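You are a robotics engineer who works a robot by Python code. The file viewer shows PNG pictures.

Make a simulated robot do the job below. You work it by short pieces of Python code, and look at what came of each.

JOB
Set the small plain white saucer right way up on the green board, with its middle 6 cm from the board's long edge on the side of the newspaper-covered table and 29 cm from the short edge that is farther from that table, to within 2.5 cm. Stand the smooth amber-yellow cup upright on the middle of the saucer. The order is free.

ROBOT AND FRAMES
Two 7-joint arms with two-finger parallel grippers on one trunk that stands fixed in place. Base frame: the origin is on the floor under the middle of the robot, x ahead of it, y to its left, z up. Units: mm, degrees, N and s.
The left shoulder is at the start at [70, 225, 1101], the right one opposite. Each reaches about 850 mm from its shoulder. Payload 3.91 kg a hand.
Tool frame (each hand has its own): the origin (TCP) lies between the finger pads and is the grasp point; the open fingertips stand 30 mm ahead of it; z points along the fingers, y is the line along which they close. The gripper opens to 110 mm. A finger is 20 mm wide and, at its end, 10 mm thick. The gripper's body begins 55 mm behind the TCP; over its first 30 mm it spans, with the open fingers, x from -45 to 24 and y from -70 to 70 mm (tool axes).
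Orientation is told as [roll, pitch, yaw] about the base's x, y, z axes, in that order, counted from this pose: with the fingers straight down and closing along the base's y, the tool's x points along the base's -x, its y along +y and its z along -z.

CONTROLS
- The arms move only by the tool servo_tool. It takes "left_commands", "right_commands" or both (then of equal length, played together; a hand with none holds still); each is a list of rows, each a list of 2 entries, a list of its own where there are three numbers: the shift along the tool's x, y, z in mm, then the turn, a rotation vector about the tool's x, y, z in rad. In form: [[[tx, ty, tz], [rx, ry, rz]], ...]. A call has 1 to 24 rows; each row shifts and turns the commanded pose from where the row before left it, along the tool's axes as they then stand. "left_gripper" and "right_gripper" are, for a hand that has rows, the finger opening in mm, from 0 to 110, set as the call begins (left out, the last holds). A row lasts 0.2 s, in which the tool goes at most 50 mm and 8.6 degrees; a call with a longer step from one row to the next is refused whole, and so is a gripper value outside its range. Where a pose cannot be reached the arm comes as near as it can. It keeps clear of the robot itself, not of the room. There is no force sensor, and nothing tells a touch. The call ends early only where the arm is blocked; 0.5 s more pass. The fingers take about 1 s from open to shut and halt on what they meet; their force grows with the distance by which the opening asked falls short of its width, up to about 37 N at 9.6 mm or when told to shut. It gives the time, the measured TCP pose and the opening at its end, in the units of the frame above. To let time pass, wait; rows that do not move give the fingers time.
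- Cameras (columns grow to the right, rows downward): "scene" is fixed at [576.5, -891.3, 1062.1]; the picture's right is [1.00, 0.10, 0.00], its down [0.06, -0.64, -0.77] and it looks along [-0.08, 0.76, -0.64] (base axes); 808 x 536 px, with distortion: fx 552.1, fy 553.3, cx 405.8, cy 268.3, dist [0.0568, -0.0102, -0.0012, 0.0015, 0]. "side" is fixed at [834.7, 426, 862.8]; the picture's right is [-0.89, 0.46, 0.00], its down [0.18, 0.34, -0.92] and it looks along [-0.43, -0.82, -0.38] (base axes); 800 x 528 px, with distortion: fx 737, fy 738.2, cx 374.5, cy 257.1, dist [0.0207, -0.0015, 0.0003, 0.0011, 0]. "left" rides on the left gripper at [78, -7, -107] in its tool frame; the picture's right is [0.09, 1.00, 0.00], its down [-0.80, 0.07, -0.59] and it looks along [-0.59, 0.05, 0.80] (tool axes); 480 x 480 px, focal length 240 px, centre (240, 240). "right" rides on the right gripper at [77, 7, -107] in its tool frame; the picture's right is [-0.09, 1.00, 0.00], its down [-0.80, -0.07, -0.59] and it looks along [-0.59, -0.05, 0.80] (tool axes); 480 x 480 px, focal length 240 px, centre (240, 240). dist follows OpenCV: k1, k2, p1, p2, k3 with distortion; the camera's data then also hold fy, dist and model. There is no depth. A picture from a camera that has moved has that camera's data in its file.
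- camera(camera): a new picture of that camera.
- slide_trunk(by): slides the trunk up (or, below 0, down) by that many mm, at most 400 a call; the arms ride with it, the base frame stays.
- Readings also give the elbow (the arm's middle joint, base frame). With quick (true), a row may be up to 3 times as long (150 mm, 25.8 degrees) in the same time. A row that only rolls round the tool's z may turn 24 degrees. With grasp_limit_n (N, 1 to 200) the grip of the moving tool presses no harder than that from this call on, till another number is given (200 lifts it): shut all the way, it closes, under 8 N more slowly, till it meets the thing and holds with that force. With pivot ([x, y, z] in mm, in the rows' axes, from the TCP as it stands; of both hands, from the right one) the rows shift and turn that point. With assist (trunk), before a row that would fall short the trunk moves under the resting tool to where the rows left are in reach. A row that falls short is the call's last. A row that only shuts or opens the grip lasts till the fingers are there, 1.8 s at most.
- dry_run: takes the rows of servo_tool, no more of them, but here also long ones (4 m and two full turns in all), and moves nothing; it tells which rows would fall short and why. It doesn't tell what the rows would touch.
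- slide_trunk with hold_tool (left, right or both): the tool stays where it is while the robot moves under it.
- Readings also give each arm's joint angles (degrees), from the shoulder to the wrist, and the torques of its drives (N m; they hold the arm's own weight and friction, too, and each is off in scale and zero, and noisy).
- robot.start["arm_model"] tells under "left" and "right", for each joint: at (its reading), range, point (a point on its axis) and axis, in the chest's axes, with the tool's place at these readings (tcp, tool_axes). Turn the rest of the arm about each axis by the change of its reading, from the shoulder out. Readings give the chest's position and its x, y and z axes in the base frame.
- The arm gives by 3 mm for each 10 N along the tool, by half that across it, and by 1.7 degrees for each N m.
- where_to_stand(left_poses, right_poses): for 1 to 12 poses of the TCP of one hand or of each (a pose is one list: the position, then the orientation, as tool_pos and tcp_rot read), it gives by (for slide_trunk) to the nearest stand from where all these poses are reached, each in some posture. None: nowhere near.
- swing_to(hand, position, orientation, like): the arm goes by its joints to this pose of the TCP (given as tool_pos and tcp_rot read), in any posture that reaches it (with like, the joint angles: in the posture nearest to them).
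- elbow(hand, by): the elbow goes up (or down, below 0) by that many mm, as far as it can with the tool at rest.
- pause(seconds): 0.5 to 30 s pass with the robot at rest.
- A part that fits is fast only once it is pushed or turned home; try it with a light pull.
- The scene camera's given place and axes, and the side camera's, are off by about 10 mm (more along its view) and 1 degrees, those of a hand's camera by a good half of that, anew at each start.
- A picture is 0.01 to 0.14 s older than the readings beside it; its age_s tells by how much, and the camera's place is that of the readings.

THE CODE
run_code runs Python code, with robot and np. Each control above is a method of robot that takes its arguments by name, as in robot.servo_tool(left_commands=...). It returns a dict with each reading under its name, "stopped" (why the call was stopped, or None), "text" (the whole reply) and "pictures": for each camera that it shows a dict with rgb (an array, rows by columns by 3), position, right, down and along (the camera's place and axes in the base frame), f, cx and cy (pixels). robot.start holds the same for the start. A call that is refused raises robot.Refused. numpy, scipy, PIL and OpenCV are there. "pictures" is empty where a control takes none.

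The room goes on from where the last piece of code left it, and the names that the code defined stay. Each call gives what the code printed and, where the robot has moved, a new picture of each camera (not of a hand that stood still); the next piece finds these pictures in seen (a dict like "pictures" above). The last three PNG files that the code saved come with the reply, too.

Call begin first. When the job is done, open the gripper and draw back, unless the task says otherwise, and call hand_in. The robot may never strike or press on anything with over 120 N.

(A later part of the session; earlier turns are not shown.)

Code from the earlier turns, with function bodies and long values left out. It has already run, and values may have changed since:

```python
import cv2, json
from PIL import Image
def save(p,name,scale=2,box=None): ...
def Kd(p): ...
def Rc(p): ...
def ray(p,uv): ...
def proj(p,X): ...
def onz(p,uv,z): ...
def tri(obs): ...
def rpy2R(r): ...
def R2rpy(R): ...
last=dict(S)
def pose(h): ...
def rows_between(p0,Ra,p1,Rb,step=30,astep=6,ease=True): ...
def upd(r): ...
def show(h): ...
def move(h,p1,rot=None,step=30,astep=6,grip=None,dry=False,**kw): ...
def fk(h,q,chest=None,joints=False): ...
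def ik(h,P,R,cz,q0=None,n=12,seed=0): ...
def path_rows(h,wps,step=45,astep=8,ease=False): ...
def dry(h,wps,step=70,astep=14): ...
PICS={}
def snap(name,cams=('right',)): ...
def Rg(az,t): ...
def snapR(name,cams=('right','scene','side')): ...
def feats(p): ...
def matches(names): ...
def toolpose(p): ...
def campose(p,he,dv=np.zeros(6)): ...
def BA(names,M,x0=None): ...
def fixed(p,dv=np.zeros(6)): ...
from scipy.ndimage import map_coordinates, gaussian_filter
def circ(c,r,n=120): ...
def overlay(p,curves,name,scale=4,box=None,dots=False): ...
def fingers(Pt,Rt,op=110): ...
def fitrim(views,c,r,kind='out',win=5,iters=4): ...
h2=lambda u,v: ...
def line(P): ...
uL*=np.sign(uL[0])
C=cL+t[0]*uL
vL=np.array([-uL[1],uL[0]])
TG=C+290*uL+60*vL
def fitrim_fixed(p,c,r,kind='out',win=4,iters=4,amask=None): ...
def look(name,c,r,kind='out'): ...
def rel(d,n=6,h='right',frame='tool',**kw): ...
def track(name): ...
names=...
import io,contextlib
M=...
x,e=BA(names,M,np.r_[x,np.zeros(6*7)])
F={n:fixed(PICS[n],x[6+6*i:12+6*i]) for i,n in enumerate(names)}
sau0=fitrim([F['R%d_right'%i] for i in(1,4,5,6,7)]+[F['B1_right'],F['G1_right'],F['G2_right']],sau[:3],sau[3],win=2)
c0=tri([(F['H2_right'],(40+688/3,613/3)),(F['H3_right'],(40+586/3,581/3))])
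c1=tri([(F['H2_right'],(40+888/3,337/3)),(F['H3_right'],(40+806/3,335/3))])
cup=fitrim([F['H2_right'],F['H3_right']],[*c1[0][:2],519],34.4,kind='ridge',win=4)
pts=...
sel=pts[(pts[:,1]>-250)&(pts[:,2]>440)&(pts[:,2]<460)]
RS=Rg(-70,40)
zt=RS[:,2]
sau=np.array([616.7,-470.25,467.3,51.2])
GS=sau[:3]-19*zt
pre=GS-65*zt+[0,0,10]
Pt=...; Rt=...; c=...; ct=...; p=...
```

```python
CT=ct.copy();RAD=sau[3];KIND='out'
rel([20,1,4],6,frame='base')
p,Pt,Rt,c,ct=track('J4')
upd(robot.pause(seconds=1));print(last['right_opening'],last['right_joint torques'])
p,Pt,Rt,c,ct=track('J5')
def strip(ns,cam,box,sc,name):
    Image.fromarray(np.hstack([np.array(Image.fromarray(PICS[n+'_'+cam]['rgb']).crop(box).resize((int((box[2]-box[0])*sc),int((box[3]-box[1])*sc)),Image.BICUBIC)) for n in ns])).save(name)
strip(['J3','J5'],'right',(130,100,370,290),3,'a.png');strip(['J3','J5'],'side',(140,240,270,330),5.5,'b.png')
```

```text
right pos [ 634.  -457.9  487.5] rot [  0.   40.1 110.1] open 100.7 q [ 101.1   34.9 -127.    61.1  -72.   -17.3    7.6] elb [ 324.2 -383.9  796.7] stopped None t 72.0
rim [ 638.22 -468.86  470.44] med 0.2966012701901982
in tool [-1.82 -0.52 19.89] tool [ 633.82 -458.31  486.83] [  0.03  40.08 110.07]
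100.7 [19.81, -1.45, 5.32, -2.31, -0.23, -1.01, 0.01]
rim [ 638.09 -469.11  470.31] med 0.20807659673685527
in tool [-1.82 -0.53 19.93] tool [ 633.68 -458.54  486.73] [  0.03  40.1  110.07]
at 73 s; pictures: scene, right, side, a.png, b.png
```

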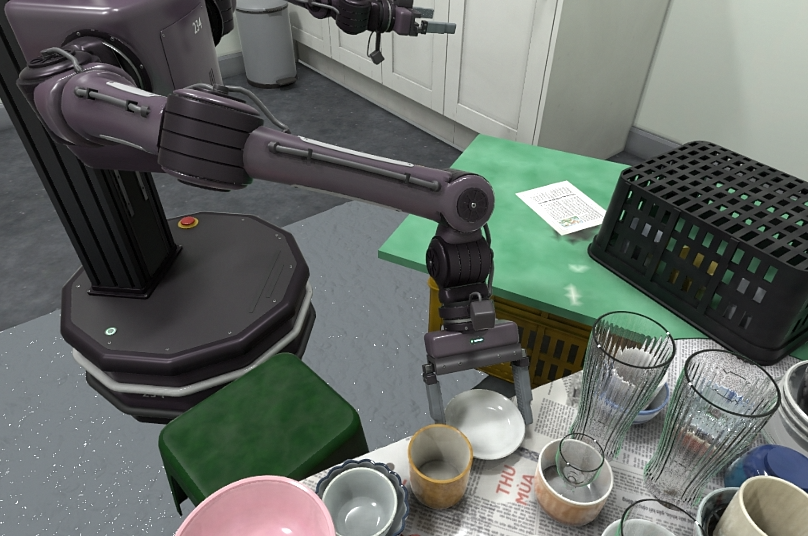

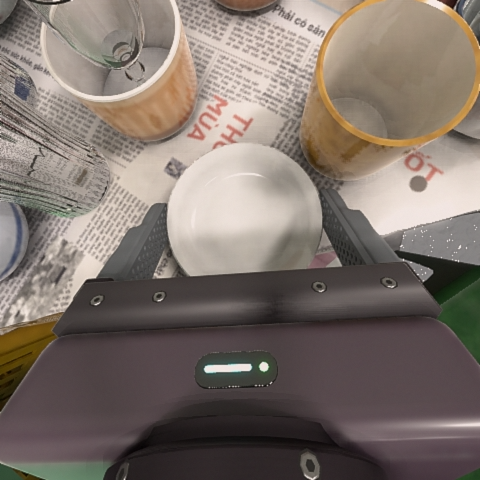

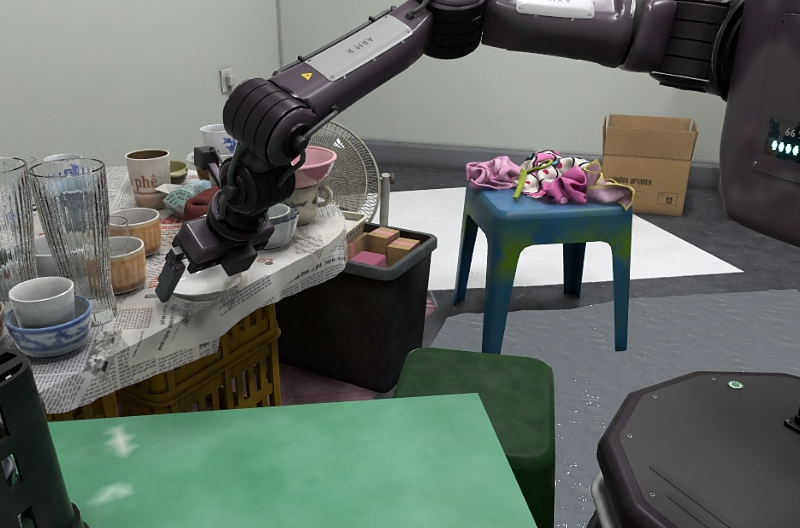

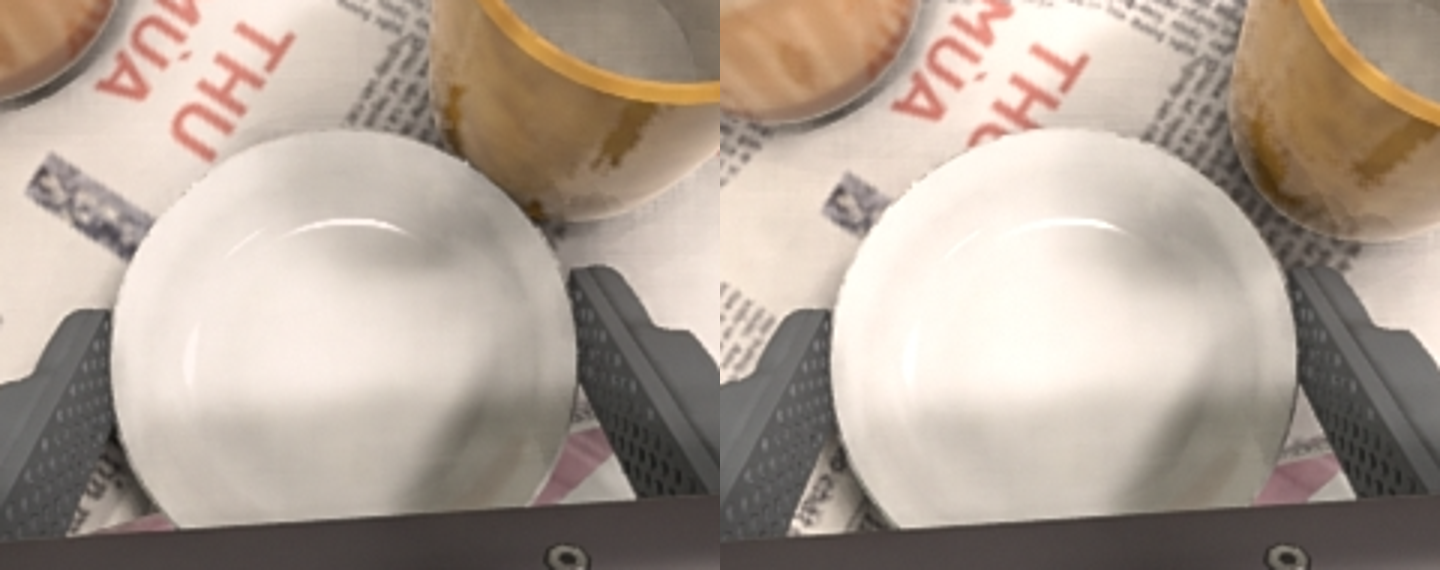

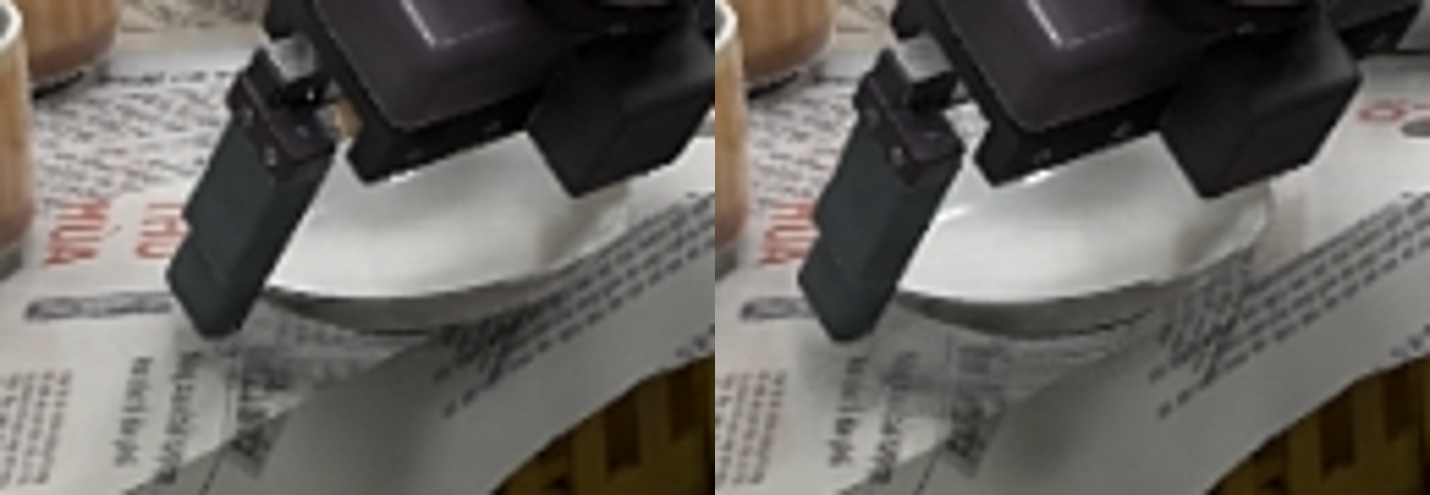

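```python
rel([10,1,6],4,frame='base')
p,Pt,Rt,c,ct=track('J6')
for i in range(2):
    upd(robot.pause(seconds=5));print(last['right_opening'],last['right_joint torques'])
    p,Pt,Rt,c,ct=track('J%d'%(7+i))
strip(['J3','J8'],'right',(130,100,370,290),3,'a.png');strip(['J3','J8'],'side',(130,240,260,330),5.5,'b.png')
```

```text
right pos [ 643.2 -458.2  492.2] rot [  0.   40.1 110.1] open 100.7 q [ 100.7   33.1 -126.7   57.7  -72.1  -16.2    6.1] elb [ 325.  -375.1  797.4] stopped None t 74.3
rim [ 648.53 -468.45  475.67] med 0.20863331661966122
in tool [-1.8  -0.5  19.98] tool [ 644.12 -457.83  492.12] [  0.03  40.07 110.14]
100.7 [20.0, -1.61, 4.87, -2.34, -0.14, -0.92, -0.02]
rim [ 648.81 -468.87  475.33] med 0.2107035390091984
in tool [-1.79 -0.49 19.99] tool [ 644.4  -458.24  491.77] [  0.04  40.07 110.15]
100.7 [20.24, -1.48, 5.3, -2.15, -0.19, -0.93, 0.06]
rim [ 648.79 -468.88  475.34] med 0.21494969673246206
in tool [-1.78 -0.48 19.97] tool [ 644.4  -458.24  491.77] [  0.09  40.07 110.15]
at 84 s; pictures: scene, right, side, a.png, b.png
```

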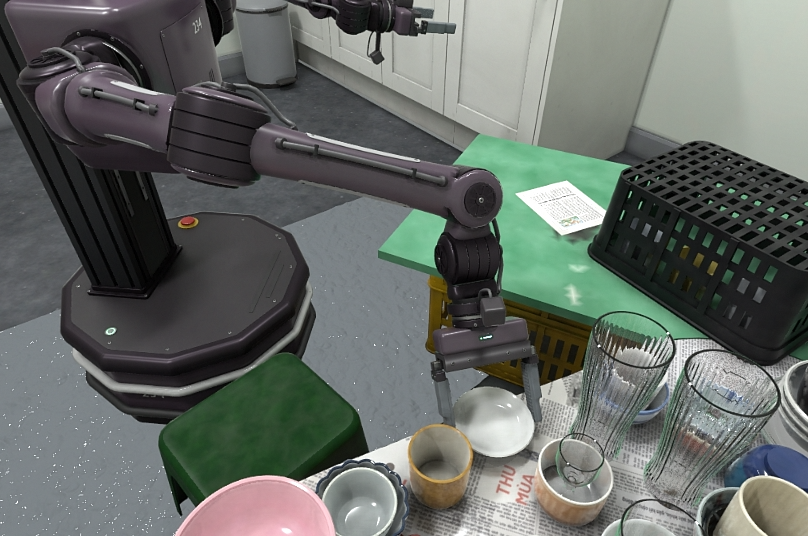

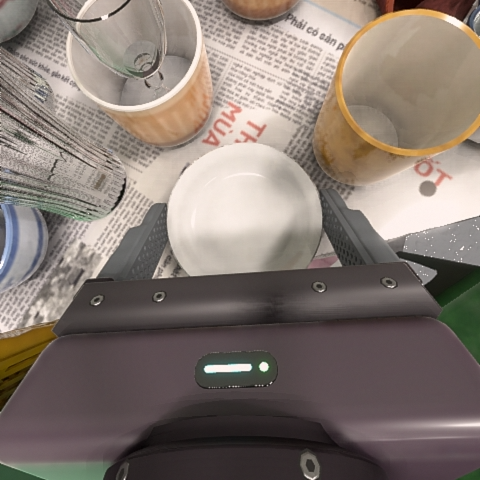

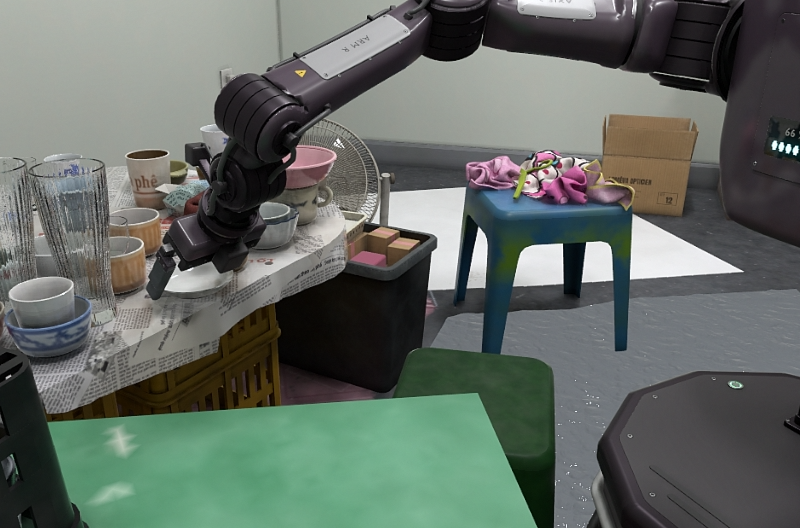

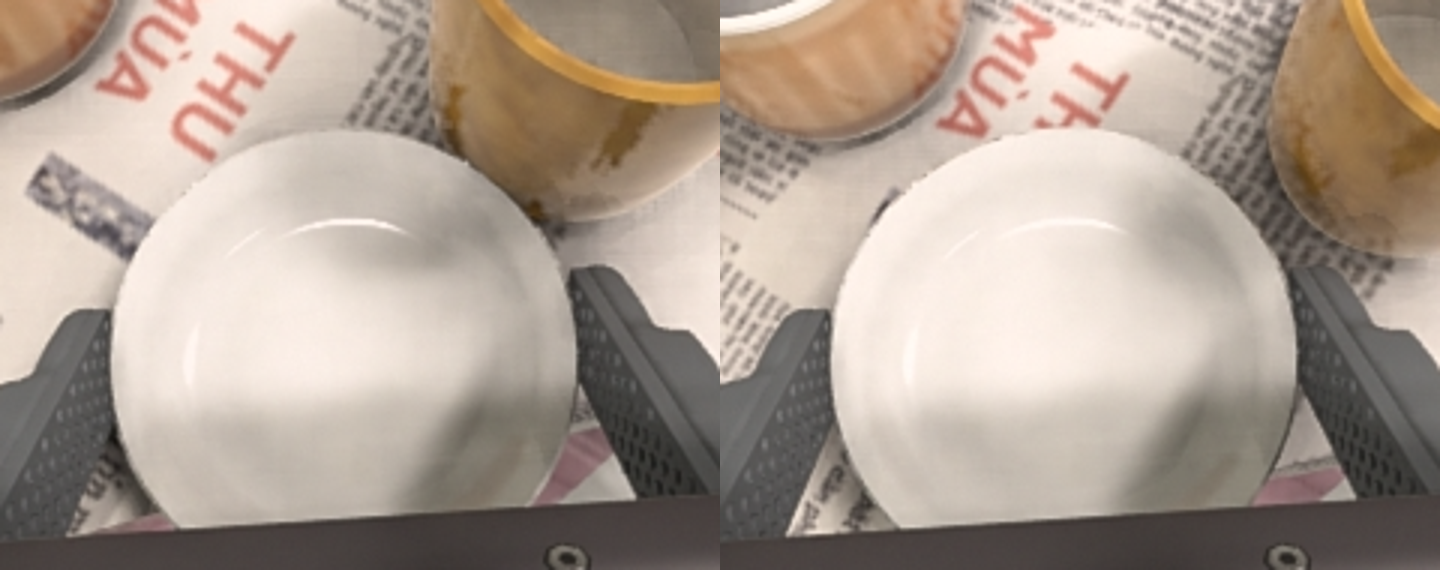

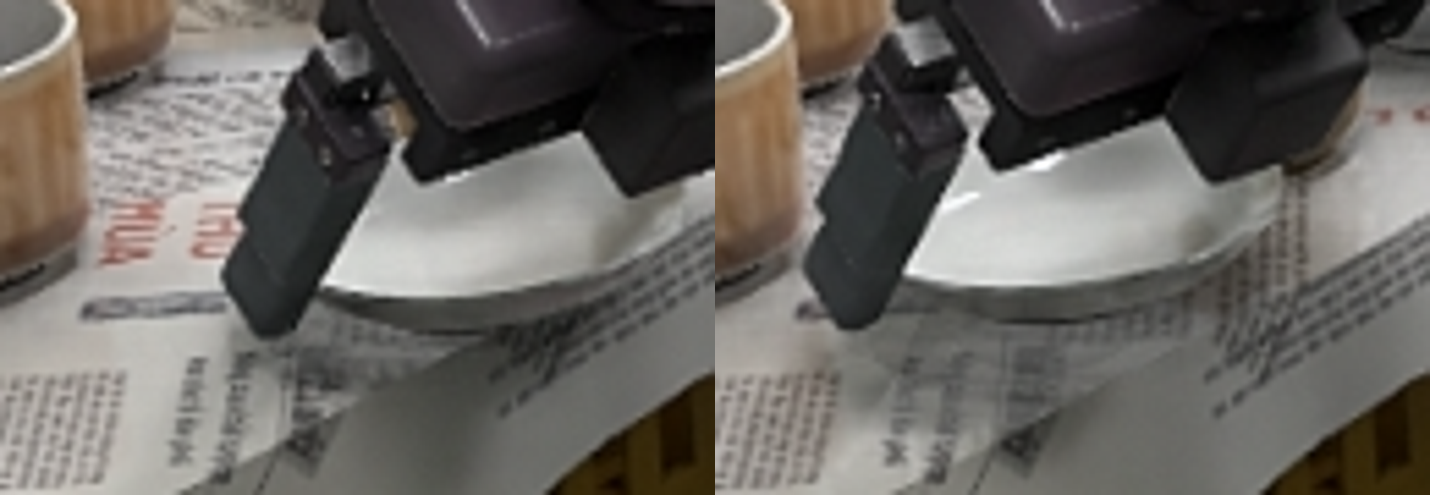

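```python
# board height from its own marks
def sweep(views,cx,cy,hw,zs):
    g=np.stack(np.meshgrid(np.arange(cx-hw,cx+hw,1.),np.arange(cy-hw,cy+hw,1.)),-1).reshape(-1,2);out=[]
    for z in zs:
        X=np.c_[g,np.full(len(g),z)];v=[]
        for p in views:
            uv=proj(p,X);a=map_coordinates(p['rgb'][...,0].astype(float),[uv[:,1],uv[:,0]],order=1);v.append((a-a.mean())/a.std())
        out.append([np.mean(v[0]*v[1]),np.mean(v[0]*v[2]),np.mean(v[1]*v[2])])
    out=np.array(out);return zs[out.argmax(0)],out.max(0)
VB=[F['B1_right'],F['B2_right'],F['B3_right']]
print(sweep(VB,785,-185,28,np.arange(440,458,.25)));print(sweep(VB,795,-120,18,np.arange(440,458,.25)))
RP=Rg(-10,40); CT=ct.copy()
PL=np.array([*TG,467.3])-RP@CT; print('place TCP',PL)
w1=[640,-425,515];w2=[655,-300,525];w3=PL+[0,0,30]
dry('right',[(w1,RS),(w2,Rg(-45,40)),(w3,RP),(PL,RP)])
```

```text
(array([449.  , 448.75, 449.  ]), array([1., 1., 1.]))
(array([449.  , 449.  , 448.75]), array([1., 1., 1.]))
place TCP [ 730.33 -148.79  483.74]
7 every row is in reach
at 84 s; pictures: scene, side
```

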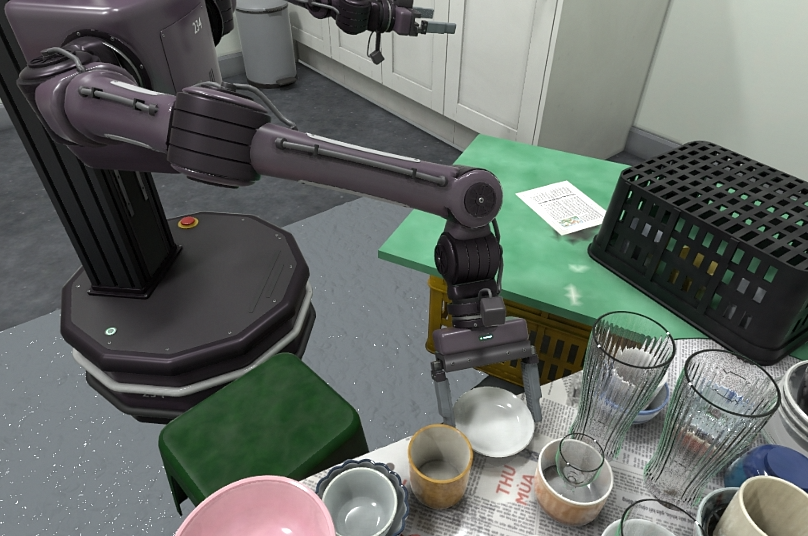

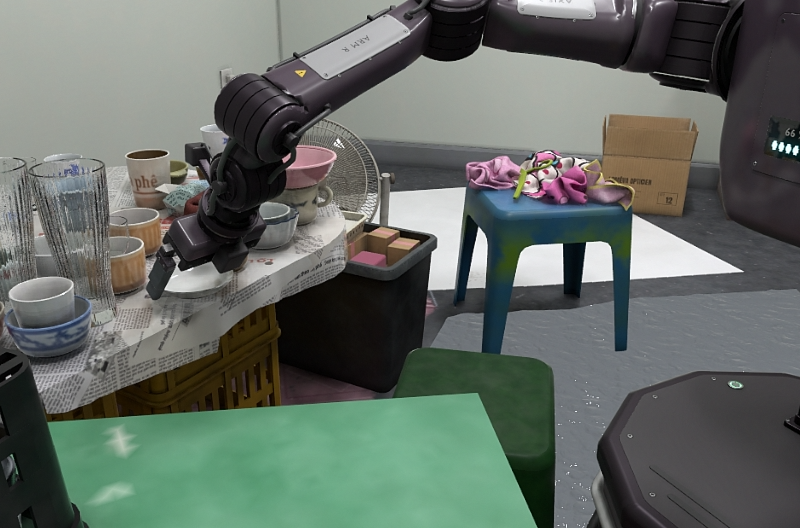

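```python
move('right',[644,-450,512],RS,step=8);track('K1')
move('right',w2,Rg(-45,40),step=12,astep=3);track('K2')
move('right',w3,RP,step=12,astep=3)
p,Pt,Rt,c,ct=track('K3')
edge=np.array([[*(C+s*uL),449] for s in np.arange(100,500,5.)])
overlay(p,[circ(c,sau[3]),circ([*TG,449],30),edge],'a.png',3,(40,0,440,290))
```

```text
right pos [ 644.4 -448.9  514.2] rot [  0.   40.1 110.1] open 100.7 q [ 103.1   32.5 -127.1   59.   -74.1  -15.2    7. ] elb [ 329.5 -370.8  809.6] stopped None t 85.6
rim [ 648.66 -458.98  497.46] med 0.2974347408244907
in tool [-1.59 -0.32 20.1 ] tool [ 644.35 -448.08  513.87] [  0.03  40.06 110.05]
right pos [ 653.7 -300.1  523.6] rot [  0.   40.2 135.2] open 100.7 q [ 107.1   28.9 -123.7   77.5  -70.3  -20.3    3. ] elb [ 332.  -354.5  831.9] stopped None t 89.1
rim [ 663.65 -308.21  507.59] med 0.29566898938755853
in tool [-1.22 -0.46 19.64] tool [ 655.01 -300.25  523.38] [  0.02  40.17 135.13]
right pos [ 731.1 -149.4  515. ] rot [ -0.1  40.1 169.7] open 100.7 q [ 103.5   16.  -124.1   65.7  -48.3  -11.8  -26.8] elb [ 357.  -291.8  818.4] stopped None t 92.9
rim [ 743.57 -151.37  498.12] med 0.20672080654616626
in tool [-1.46 -0.26 19.62] tool [ 732.19 -149.59  514.08] [ -0.11  40.05 169.65]
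at 93 s; pictures: scene, right, side, a.png
```

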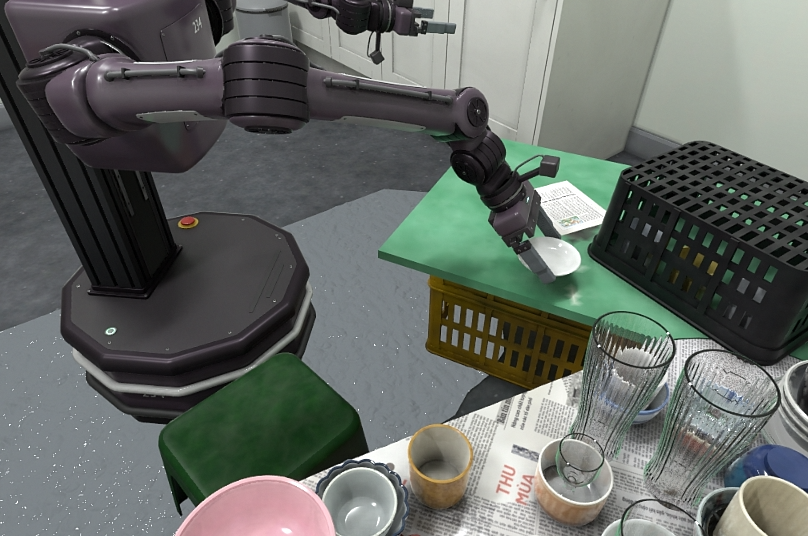

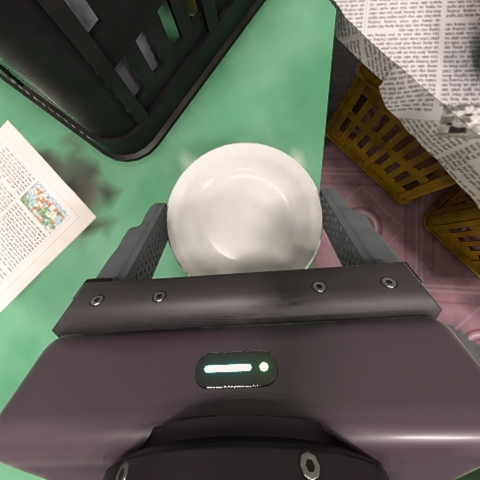

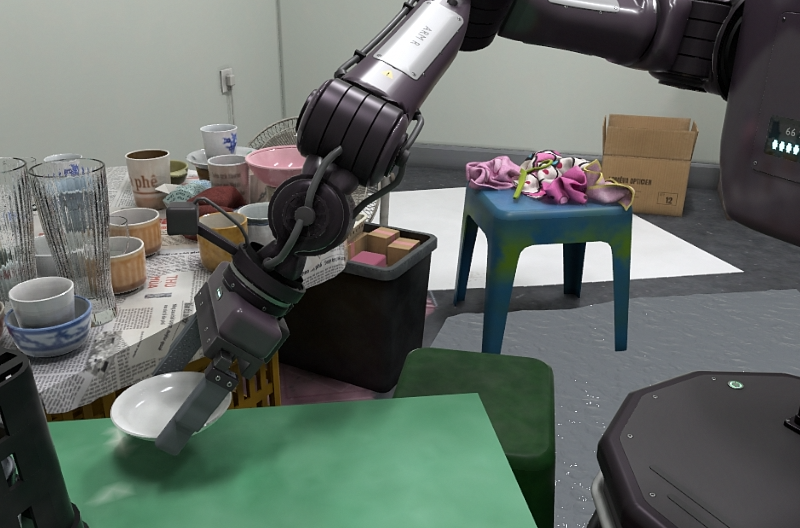

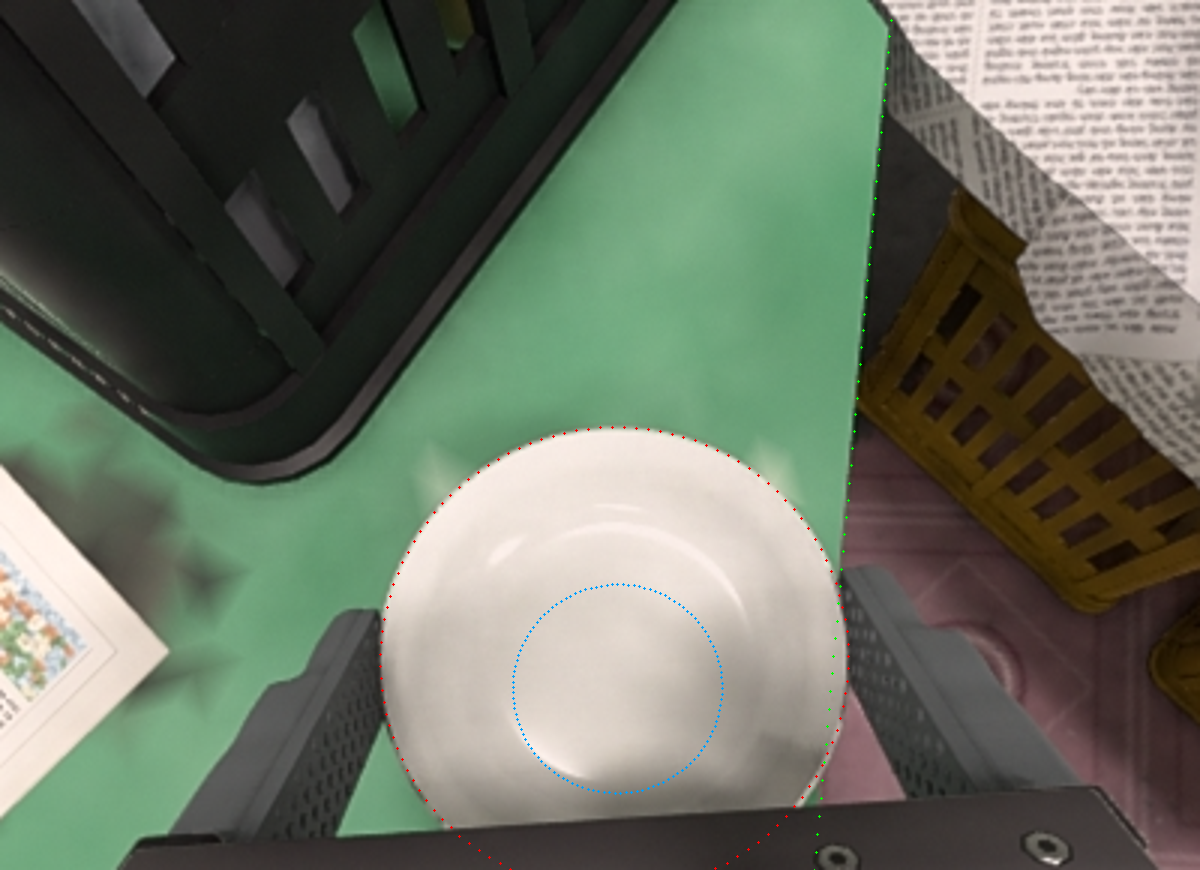

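```python
rel([-1.3,0.8,-26],8,frame='base');p,Pt,Rt,c,ct=track('K4')
dz=481.6-Pt[2];print(dz)
rel([TG[0]-c[0],TG[1]-c[1],dz],5,frame='base');p,Pt,Rt,c,ct=track('K5');print(last['right_joint torques'])
strip(['K4','K5'],'side',(90,370,250,490),4.5,'b.png');strip(['K4','K5'],'scene',(490,210,610,310),6,'a.png')
```

```text
right pos [ 731.7 -149.4  489.2] rot [ -0.1  40.1 169.7] open 100.7 q [ 100.6   15.4 -124.7   64.6  -46.2  -13.2  -27. ] elb [ 362.2 -291.7  806.9] stopped None t 94.7
rim [ 742.53 -150.92  474.23] med 0.25393527484826955
in tool [-1.22 -0.16 18.37] tool [ 731.79 -149.16  489.07] [ -0.06  40.04 169.74]
-7.47266895312589
right pos [ 729.  -147.7  482.5] rot [  0.   40.2 169.9] open 100.7 q [ 100.9   14.6 -126.6   64.8  -45.2  -12.8  -25.6] elb [ 360.  -283.2  805.7] stopped None t 96.0
rim [ 740.49 -150.02  467.27] med 0.30283421913816316
in tool [-1.13 -0.19 18.11] tool [ 729.81 -148.28  481.84] [  0.04  40.19 169.85]
[19.45, 0.83, 5.25, -1.94, 0.39, -0.43, 0.08]
at 96 s; pictures: scene, right, side, b.png, a.png
```

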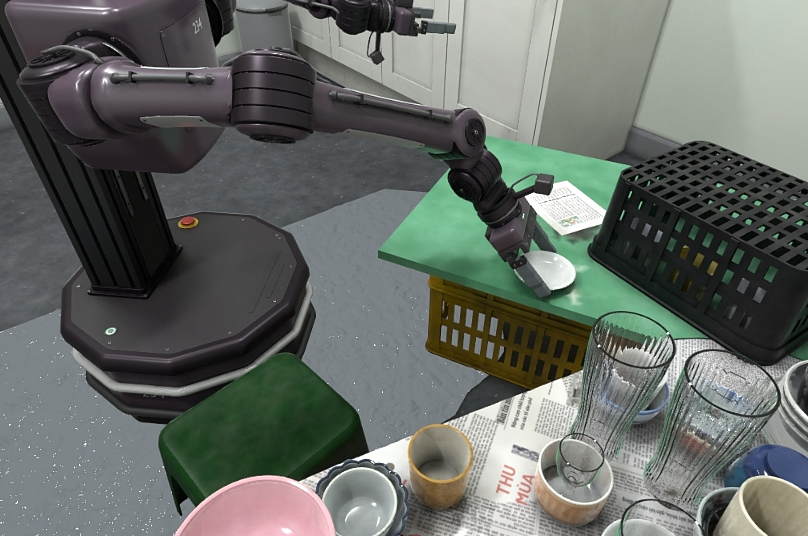

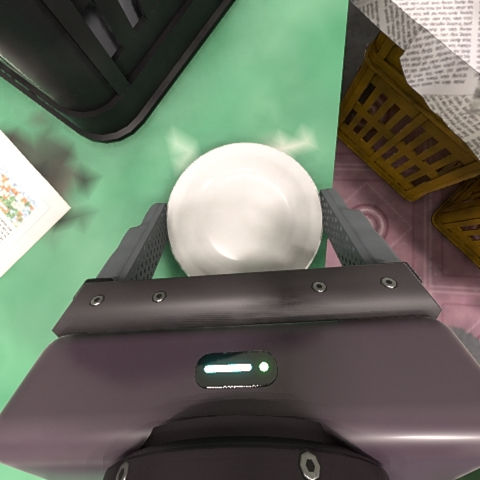

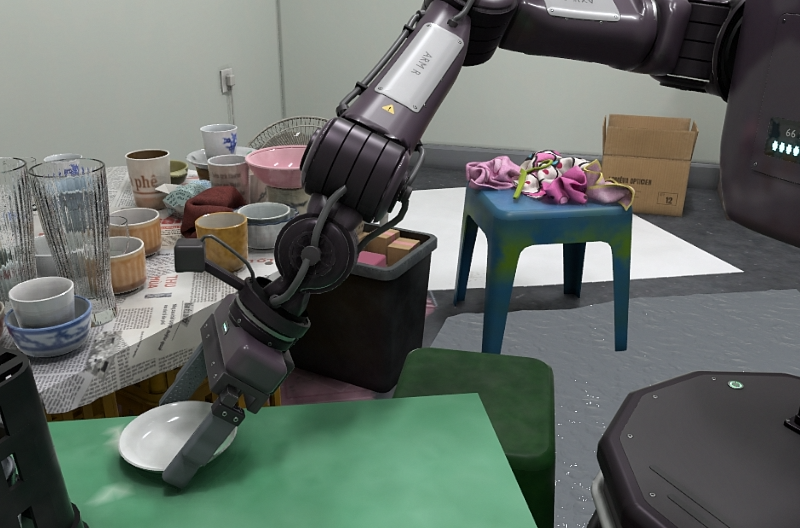

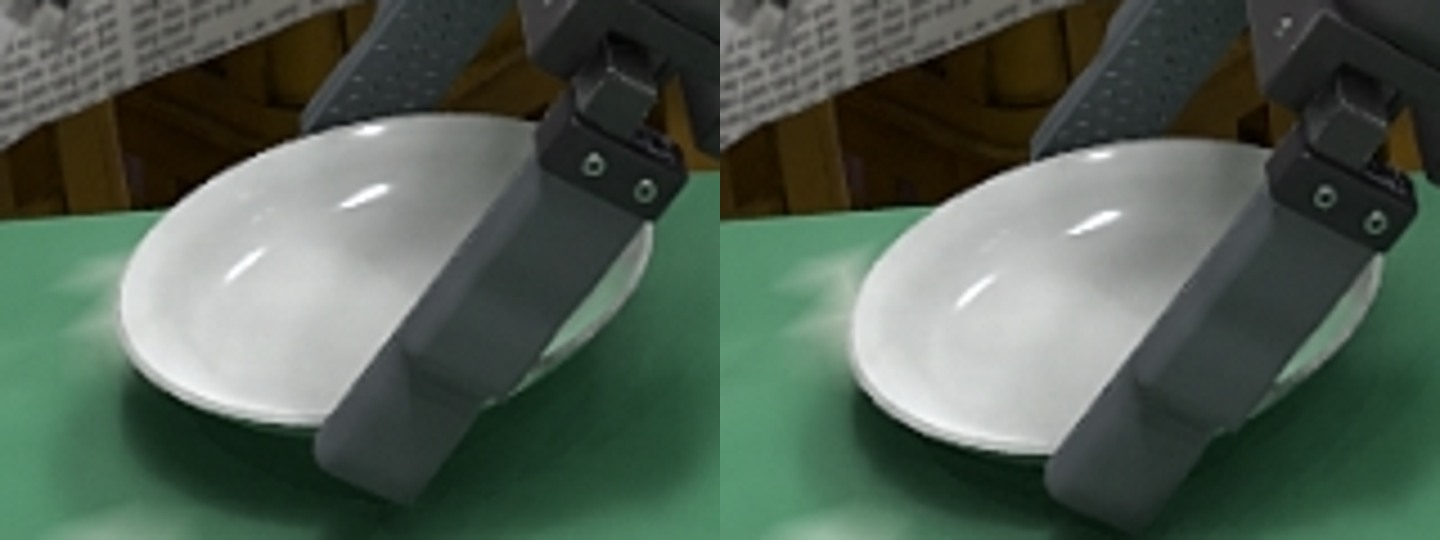

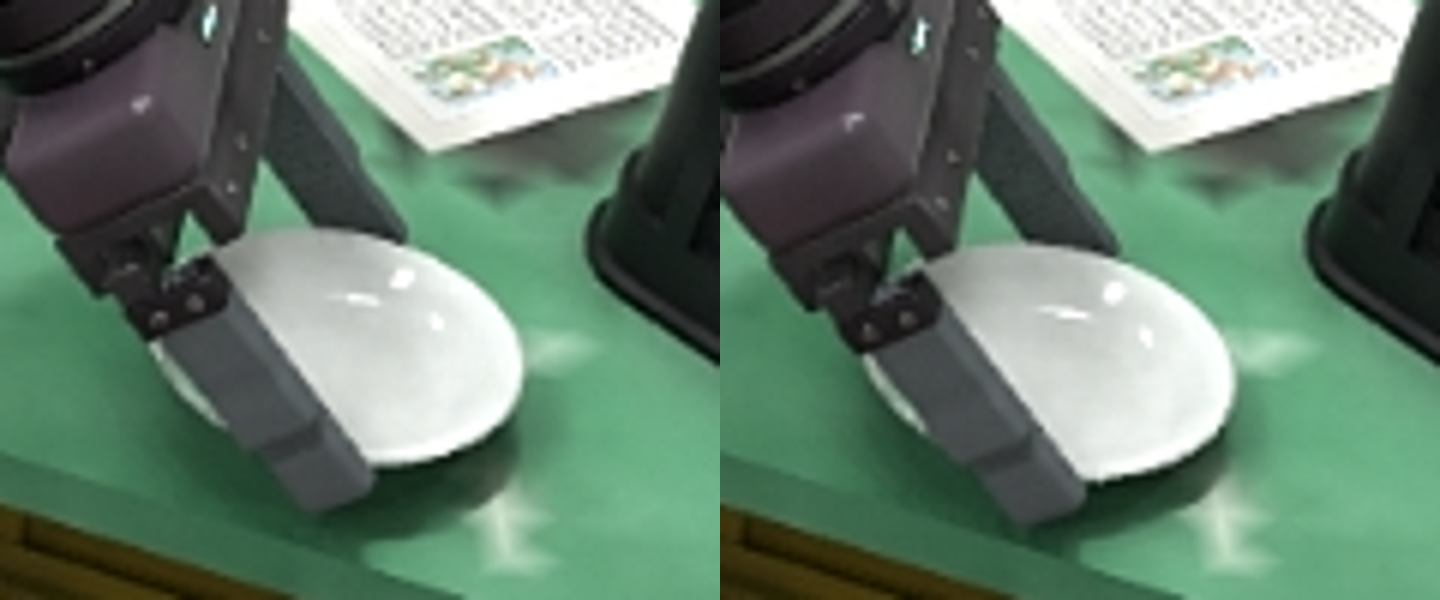

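```python
rel([0,0,-1.2],2,frame='base');print(last['right_joint torques']);p,Pt,Rt,c,ct=track('K6')
r=upd(robot.servo_tool(right_commands=[[[0,0,0],[0,0,0]]]*5,right_gripper=110));show('right');print(last['right_joint torques'])
p,Pt,Rt,c,ct=track('K7')
if last['right_opening']>108 and abs(ct[1])<2.5:
    rel([4,0,-35],7)
    rel([-20,0,45],5,frame='base')
    p,Pt,Rt,c,ct=look('K8',c,sau[3])
    print('from short edge',(c[:2]-C)@uL,'from long edge',(c[:2]-C)@vL)
    overlay(p,[circ(c,sau[3]),edge],'a.png',3,(40,0,440,290))
```

```text
right pos [ 729.4 -147.3  482.5] rot [  0.   40.3 169.6] open 100.7 q [  98.3   15.7 -122.4   63.7  -46.4  -15.4  -28.8] elb [ 362.9 -289.6  794.2] stopped None t 96.9
[16.34, 0.43, 4.71, -0.33, 0.3, 0.01, 0.07]
rim [ 740.83 -149.14  467.68] med 0.2016594061606336
in tool [-1.12 -0.2  18.06] tool [ 730.15 -147.37  482.19] [  0.08  40.28 169.68]
right pos [ 730.9 -147.3  479. ] rot [  0.1  40.3 169.6] open 110.0 q [  98.1   15.7 -122.5   63.8  -46.2  -15.6  -28.7] elb [ 359.9 -287.   793.8] stopped None t 98.2
[20.57, -0.55, 6.51, -1.67, 0.54, -0.77, 0.03]
rim [ 741.69 -149.2   468.34] med 0.10521260435879337
in tool [ 1.67 -0.42 15.04] tool [ 730.8  -147.62  478.74] [  0.1   40.26 169.66]
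right pos [ 711.  -144.   509.1] rot [  0.1  40.3 169.6] open 110.0 q [ 102.2   18.8 -120.7   71.4  -50.5  -17.2  -26.1] elb [ 355.6 -304.3  811.4] stopped None t 100.1
right pos [ 690.9 -143.6  553.8] rot [  0.1  40.3 169.6] open 110.0 q [ 107.5   22.3 -117.9   78.9  -56.4  -17.3  -23.6] elb [ 342.4 -324.7  840.9] stopped None t 101.6
rim [ 741.33 -149.27  468.98] med 0.09711011441645978
in tool [-16.64  -4.14  96.71] tool [ 691.68 -144.23  553.58] [  0.11  40.22 169.66]
from short edge 289.2764489842087 from long edge 60.839456516897826
at 102 s; pictures: scene, right, side, a.png
```

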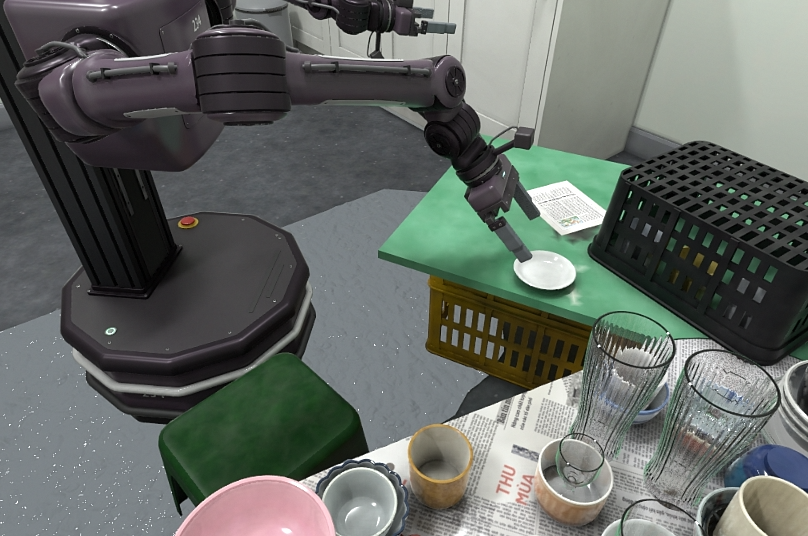

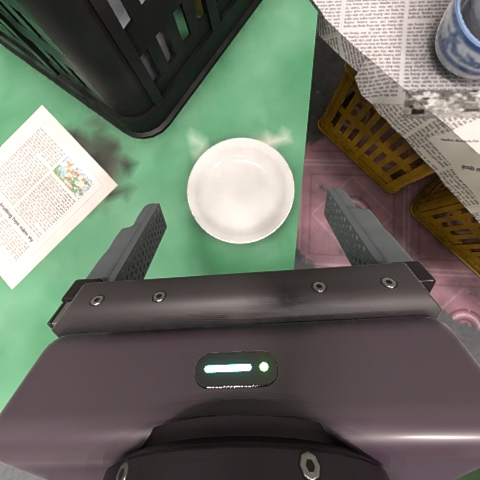

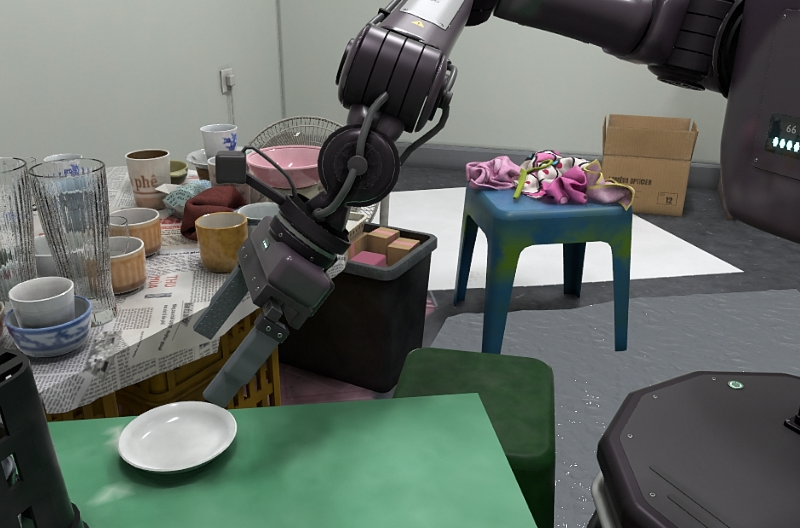

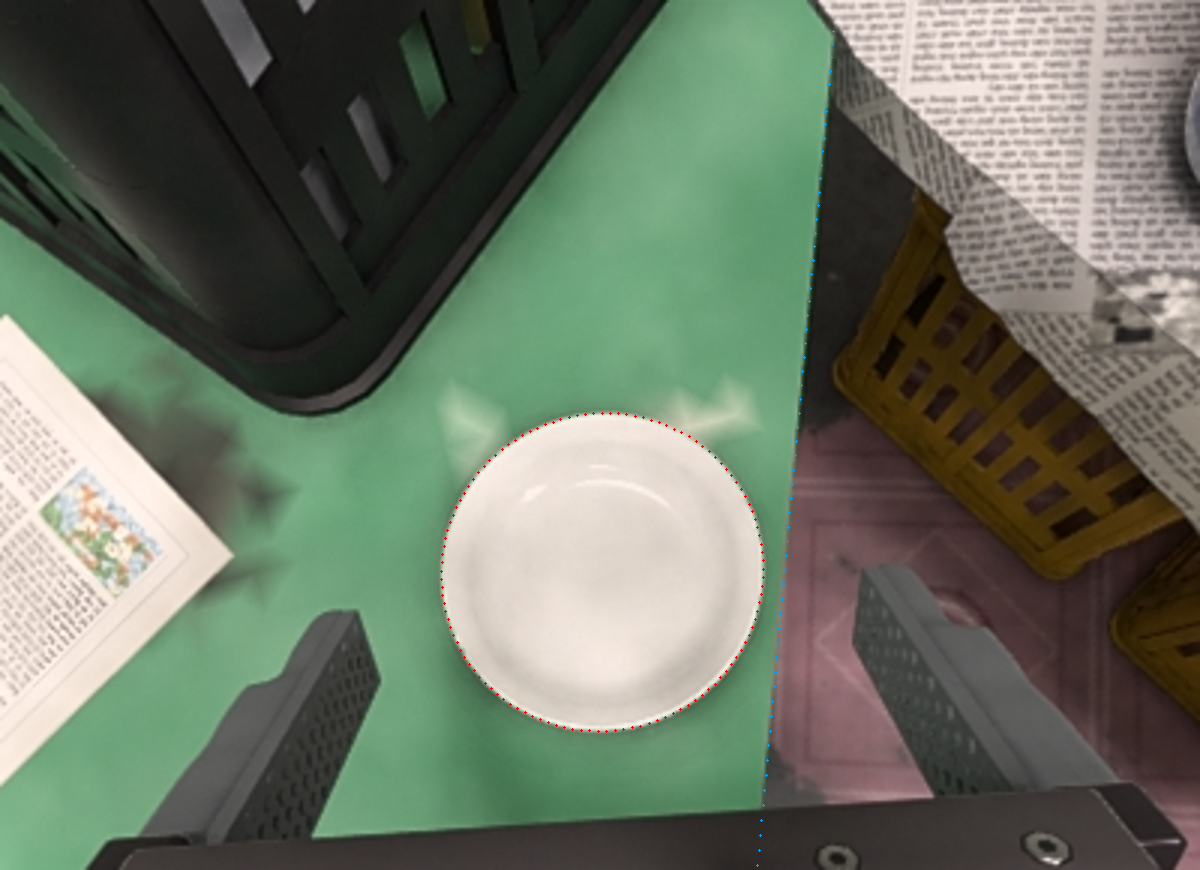

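```python
SAU=c.copy()
R1,R4,R5,R6,R7=[F['R%d_right'%i] for i in(1,4,5,6,7)]
print('inner',tri([(R4,h2(779,285)),(R7,h2(867,152)),(R1,h2(227,283))]))
print('bowl',tri([(R4,h2(776,289)),(R7,h2(861,163)),(R1,h2(230,278))]))
print('orange1',tri([(R4,h2(402,217)),(R7,h2(402,168)),(R6,h2(577,115))]))
print('orange2',tri([(R4,h2(546,74)),(R6,h2(814,50))]))
bw=tri([(R4,h2(776,289)),(R7,h2(861,163)),(R1,h2(230,278))])[0]
inn=tri([(R4,h2(779,285)),(R7,h2(867,152)),(R1,h2(227,283))])[0]
for q in(h2(688,290),h2(864,290),h2(776,204),h2(776,374)): print(np.linalg.norm(onz(R4,q,bw[2])-bw),end=' ')
print()
# top-down map at the bowl's rim height
def ortho(p,z,x0,x1,y0,y1,s=3):
    gx,gy=np.meshgrid(np.arange(x0,x1,1/s),np.arange(y1,y0,-1/s));uv=proj(p,np.c_[gx.ravel(),gy.ravel(),np.full(gx.size,z)]).astype(np.float32)
    return cv2.remap(p['rgb'],uv[:,0].reshape(gx.shape),uv[:,1].reshape(gx.shape),cv2.INTER_CUBIC)
Image.fromarray(ortho(F['H3_right'],bw[2],400,760,-700,-440)).save('a.png')
```

```text
inner (array([ 501.55, -606.72,  502.21]), array([0.91, 1.38, 1.67]))
bowl (array([ 500.12, -607.18,  495.78]), array([0.77, 1.29, 1.67]))
orange1 (array([ 733.13, -546.81,  503.95]), array([0.1 , 0.14, 0.09]))
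orange2 (array([ 687.48, -659.26,  508.5 ]), array([0.02, 0.02]))
54.75373495669042 52.4711826364 53.07420213605846 52.65910448712019
at 102 s; pictures: a.png
```

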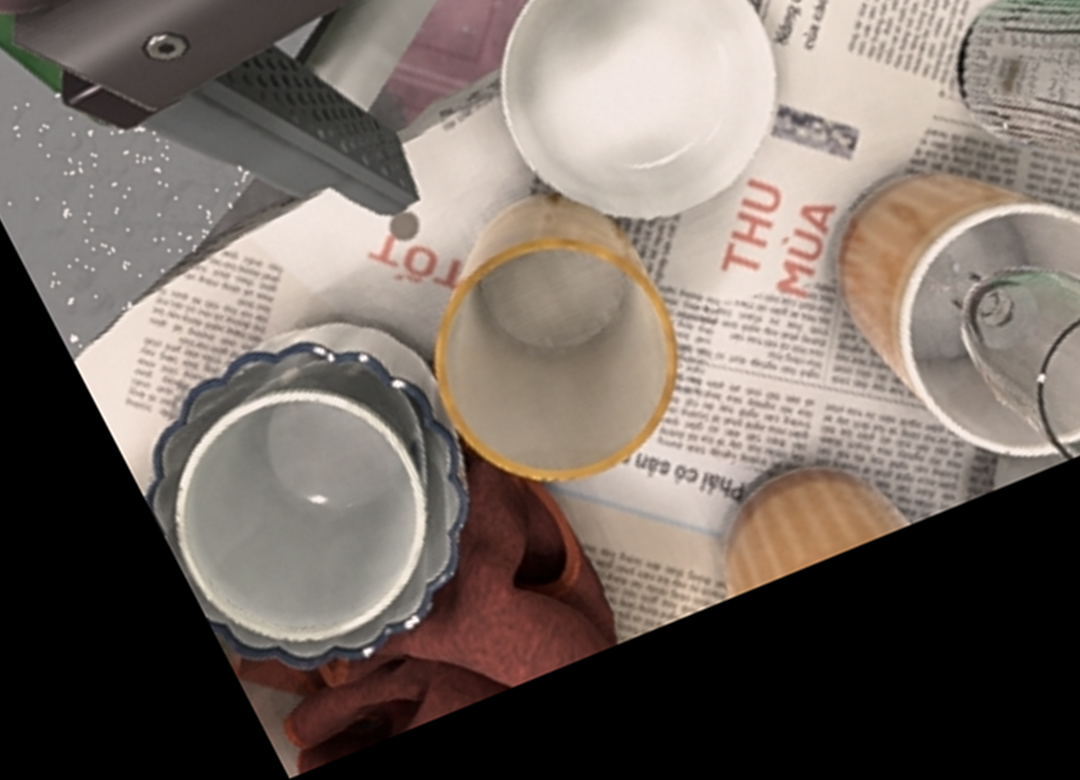

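```python
cup=np.array([584.7,-547.15,519.6,34.45])
def boxpts(x0,x1,y0,y1,z0,z1,s=2.5):
    g=np.meshgrid(*[np.linspace(a,b,max(2,int((b-a)/s)+1)) for a,b in((x0,x1),(y0,y1),(z0,z1))]);return np.stack(g,-1).reshape(-1,3)
def hand_pts(op):
    h=op/2;P=[]
    for s in(1,-1):
        for b in(boxpts(-10,10,h,h+10,5,30),boxpts(-11,11,h,h+17,-60,5)): P.append(b*[1,s,1])
    P.append(boxpts(-45,24,-72,72,-110,-55,6));P.append(boxpts(55,105,-20,30,-140,-95,8));P.append(boxpts(-55,55,-55,55,-260,-110,12))
    return np.vstack(P)
OBS={'bowl':(501,-607,55,499),'inner':(501.5,-607,42,504),'or1':(733,-547,42,560),'or2':(687,-659,40,510),'pink':(424,-665,92,568),'glass':(776,-470,52,645),'cloth':(560,-665,50,510)}
def clear(P,R,op):
    X=hand_pts(op)@R.T+P;out={}
    for k,(a,b,r,zt_) in OBS.items():
        d=np.hypot(np.maximum(np.hypot(X[:,0]-a,X[:,1]-b)-r,0),np.maximum(X[:,2]-zt_,0));out[k]=round(float(d.min()))
    return out
for t in(32,40):
  for az in(-100,-90,-80,-70,-30,-20,-10,0):
    R=Rg(az,t);G=np.array([cup[0],cup[1],497])-12*R[:,2]
    s=ik('right',G,R,763,q0=last['right_joint angles'],n=1)[0];s2=ik('right',G+[0,20,60],R,763,q0=s[1],n=1)[0]
    print(t,az,clear(G,R,88),round(s[0],1),s[1].round(0),round(s2[0],1),s2[1].round(0))
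```

```text
32 -100 {'bowl': 3, 'inner': 16, 'or1': 32, 'or2': 60, 'pink': 59, 'glass': 51, 'cloth': 60} 8.1 [  97.   36. -119.   38.  -83.   -8.   12.] 1.4 [ 111.   29. -146.   46.  -82.   14.   20.]
32 -90 {'bowl': 0, 'inner': 9, 'or1': 36, 'or2': 66, 'pink': 54, 'glass': 67, 'cloth': 52} 0.0 [  97.   42. -113.   47.  -83.  -15.    5.] 0.0 [ 113.   37. -137.   55.  -82.    2.   13.]
32 -80 {'bowl': 0, 'inner': 5, 'or1': 43, 'or2': 73, 'pink': 51, 'glass': 78, 'cloth': 44} 6.3 [ 103.   49. -121.   62.  -75.  -15.    2.] 0.0 [ 112.   45. -125.   62.  -83.  -10.    4.]
32 -70 {'bowl': 0, 'inner': 4, 'or1': 48, 'or2': 82, 'pink': 47, 'glass': 82, 'cloth': 35} 3.7 [ 104.   54. -120.   68.  -71.  -17.   -7.] 0.0 [ 108.   53. -113.   68.  -82.  -19.   -7.]
32 -30 {'bowl': 0, 'inner': 0, 'or1': 70, 'or2': 87, 'pink': 18, 'glass': 102, 'cloth': 12} 0.4 [ 105.   72. -115.   80.  -55.  -13.  -54.] 1.1 [ 109.   72. -109.   84.  -65.  -15.  -52.]
32 -20 {'bowl': 0, 'inner': 4, 'or1': 79, 'or2': 77, 'pink': 3, 'glass': 107, 'cloth': 9} 0.6 [ 106.   74. -116.   80.  -51.   -8.  -65.] 1.4 [ 110.   75. -109.   84.  -62.  -10.  -63.]
32 -10 {'bowl': 4, 'inner': 12, 'or1': 87, 'or2': 69, 'pink': 0, 'glass': 114, 'cloth': 9} 0.7 [ 102.   76. -111.   78.  -50.   -2.  -77.] 1.2 [ 106.   77. -104.   82.  -61.   -5.  -76.]
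32 0 {'bowl': 12, 'inner': 20, 'or1': 95, 'or2': 62, 'pink': 0, 'glass': 117, 'cloth': 7} 1.4 [ 101.   77. -110.   76.  -49.    4.  -88.] 0.9 [ 105.   78. -103.   80.  -60.    2.  -87.]
40 -100 {'bowl': 2, 'inner': 15, 'or1': 32, 'or2': 59, 'pink': 58, 'glass': 51, 'cloth': 59} 0.0 [  97.   28. -134.   36.  -83.   -2.   18.] 15.7 [ 110.   32. -140.   51.  -83.    1.   23.]
40 -90 {'bowl': 0, 'inner': 8, 'or1': 38, 'or2': 64, 'pink': 53, 'glass': 67, 'cloth': 50} 0.0 [  97.   40. -118.   50.  -83.  -20.   11.] 0.0 [ 113.   34. -140.   58.  -82.   -3.   18.]
40 -80 {'bowl': 0, 'inner': 4, 'or1': 46, 'or2': 72, 'pink': 51, 'glass': 78, 'cloth': 43} 6.6 [ 102.   48. -122.   65.  -76.  -23.    6.] 0.0 [ 113.   43. -130.   67.  -82.  -15.   10.]
40 -70 {'bowl': 0, 'inner': 3, 'or1': 49, 'or2': 81, 'pink': 48, 'glass': 83, 'cloth': 34} 4.5 [ 104.   54. -121.   72.  -71.  -27.   -3.] 1.6 [ 109.   53. -117.   74.  -81.  -26.   -1.]
40 -30 {'bowl': 0, 'inner': 0, 'or1': 69, 'or2': 85, 'pink': 18, 'glass': 101, 'cloth': 13} 0.1 [ 102.   77. -114.   88.  -46.  -22.  -55.] 2.7 [ 105.   78. -106.   92.  -58.  -23.  -53.]
40 -20 {'bowl': 0, 'inner': 2, 'or1': 78, 'or2': 76, 'pink': 2, 'glass': 106, 'cloth': 10} 0.0 [ 105.   80. -117.   88.  -42.  -15.  -67.] 1.5 [ 107.   81. -108.   92.  -53.  -17.  -65.]
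40 -10 {'bowl': 2, 'inner': 8, 'or1': 86, 'or2': 68, 'pink': 0, 'glass': 113, 'cloth': 9} 0.6 [ 102.   82. -113.   85.  -40.   -6.  -78.] 2.6 [ 104.   84. -105.   90.  -50.   -9.  -76.]
40 0 {'bowl': 10, 'inner': 15, 'or1': 94, 'or2': 61, 'pink': 0, 'glass': 122, 'cloth': 7} 0.3 [ 100.   83. -111.   82.  -39.    2.  -88.] 0.7 [ 102.   84. -102.   87.  -50.   -1.  -87.]
at 102 s; pictures: none, as the robot has not moved
```

```python
for t in(35,40):
  for az in(-95,-90,-85,-80,-70):
    for zc in(6,12):
        R=Rg(az,t);G=np.array([cup[0],cup[1],519])-zc*R[:,2]
        cl=[clear(G-k*R[:,2],R,86) for k in(0,15,30)]
        print(t,az,zc,G.round(0),[c_['bowl'] for c_ in cl],[c_['inner'] for c_ in cl],cl[0]['or1'],cl[0]['glass'])
RC=Rg(-85,35);GC=np.array([cup[0],cup[1],519])-9*RC[:,2]
dry('right',[([620,-330,590],Rg(-50,35)),(GC-70*RC[:,2],RC),(GC,RC),(GC+[15,25,15],RC),([630,-400,560],Rg(-60,35))])
save(robot.camera(camera='side')['pictures']['side'],'a.png',8,(170,185,310,285))
```

```text
35 -95 6 [ 585. -544.  524.] [3, 17, 32] [9, 22, 36] 38 60
35 -95 12 [ 585. -540.  529.] [8, 23, 38] [14, 27, 41] 40 60
35 -90 6 [ 585. -544.  524.] [1, 15, 29] [7, 19, 33] 41 67
35 -90 12 [ 585. -540.  529.] [6, 20, 35] [11, 25, 39] 45 67
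35 -85 6 [ 584. -544.  524.] [0, 12, 26] [5, 17, 31] 45 73
35 -85 12 [ 584. -540.  529.] [4, 18, 32] [9, 22, 36] 46 73
35 -80 6 [ 584. -544.  524.] [0, 10, 24] [3, 15, 28] 46 78
35 -80 12 [ 584. -540.  529.] [2, 15, 29] [8, 20, 34] 47 78
35 -70 6 [ 584. -544.  524.] [0, 7, 20] [4, 12, 23] 48 82
35 -70 12 [ 582. -541.  529.] [0, 12, 25] [6, 16, 28] 50 83
40 -95 6 [ 585. -543.  524.] [3, 17, 32] [9, 22, 37] 38 60
40 -95 12 [ 585. -539.  528.] [8, 23, 38] [14, 28, 42] 40 60
40 -90 6 [ 585. -543.  524.] [1, 14, 29] [6, 20, 34] 42 67
40 -90 12 [ 585. -539.  528.] [6, 20, 35] [12, 25, 39] 45 67
40 -85 6 [ 584. -543.  524.] [0, 12, 26] [5, 17, 31] 46 73
40 -85 12 [ 584. -539.  528.] [4, 17, 31] [10, 23, 37] 46 73
40 -80 6 [ 584. -543.  524.] [0, 9, 23] [4, 15, 28] 46 78
40 -80 12 [ 583. -540.  528.] [1, 14, 28] [8, 20, 34] 47 78
40 -70 6 [ 583. -544.  524.] [0, 7, 19] [4, 12, 22] 48 83
40 -70 12 [ 582. -540.  528.] [0, 11, 24] [6, 16, 27] 50 83
10 every row is in reach
at 102 s; pictures: scene, side, a.png
```

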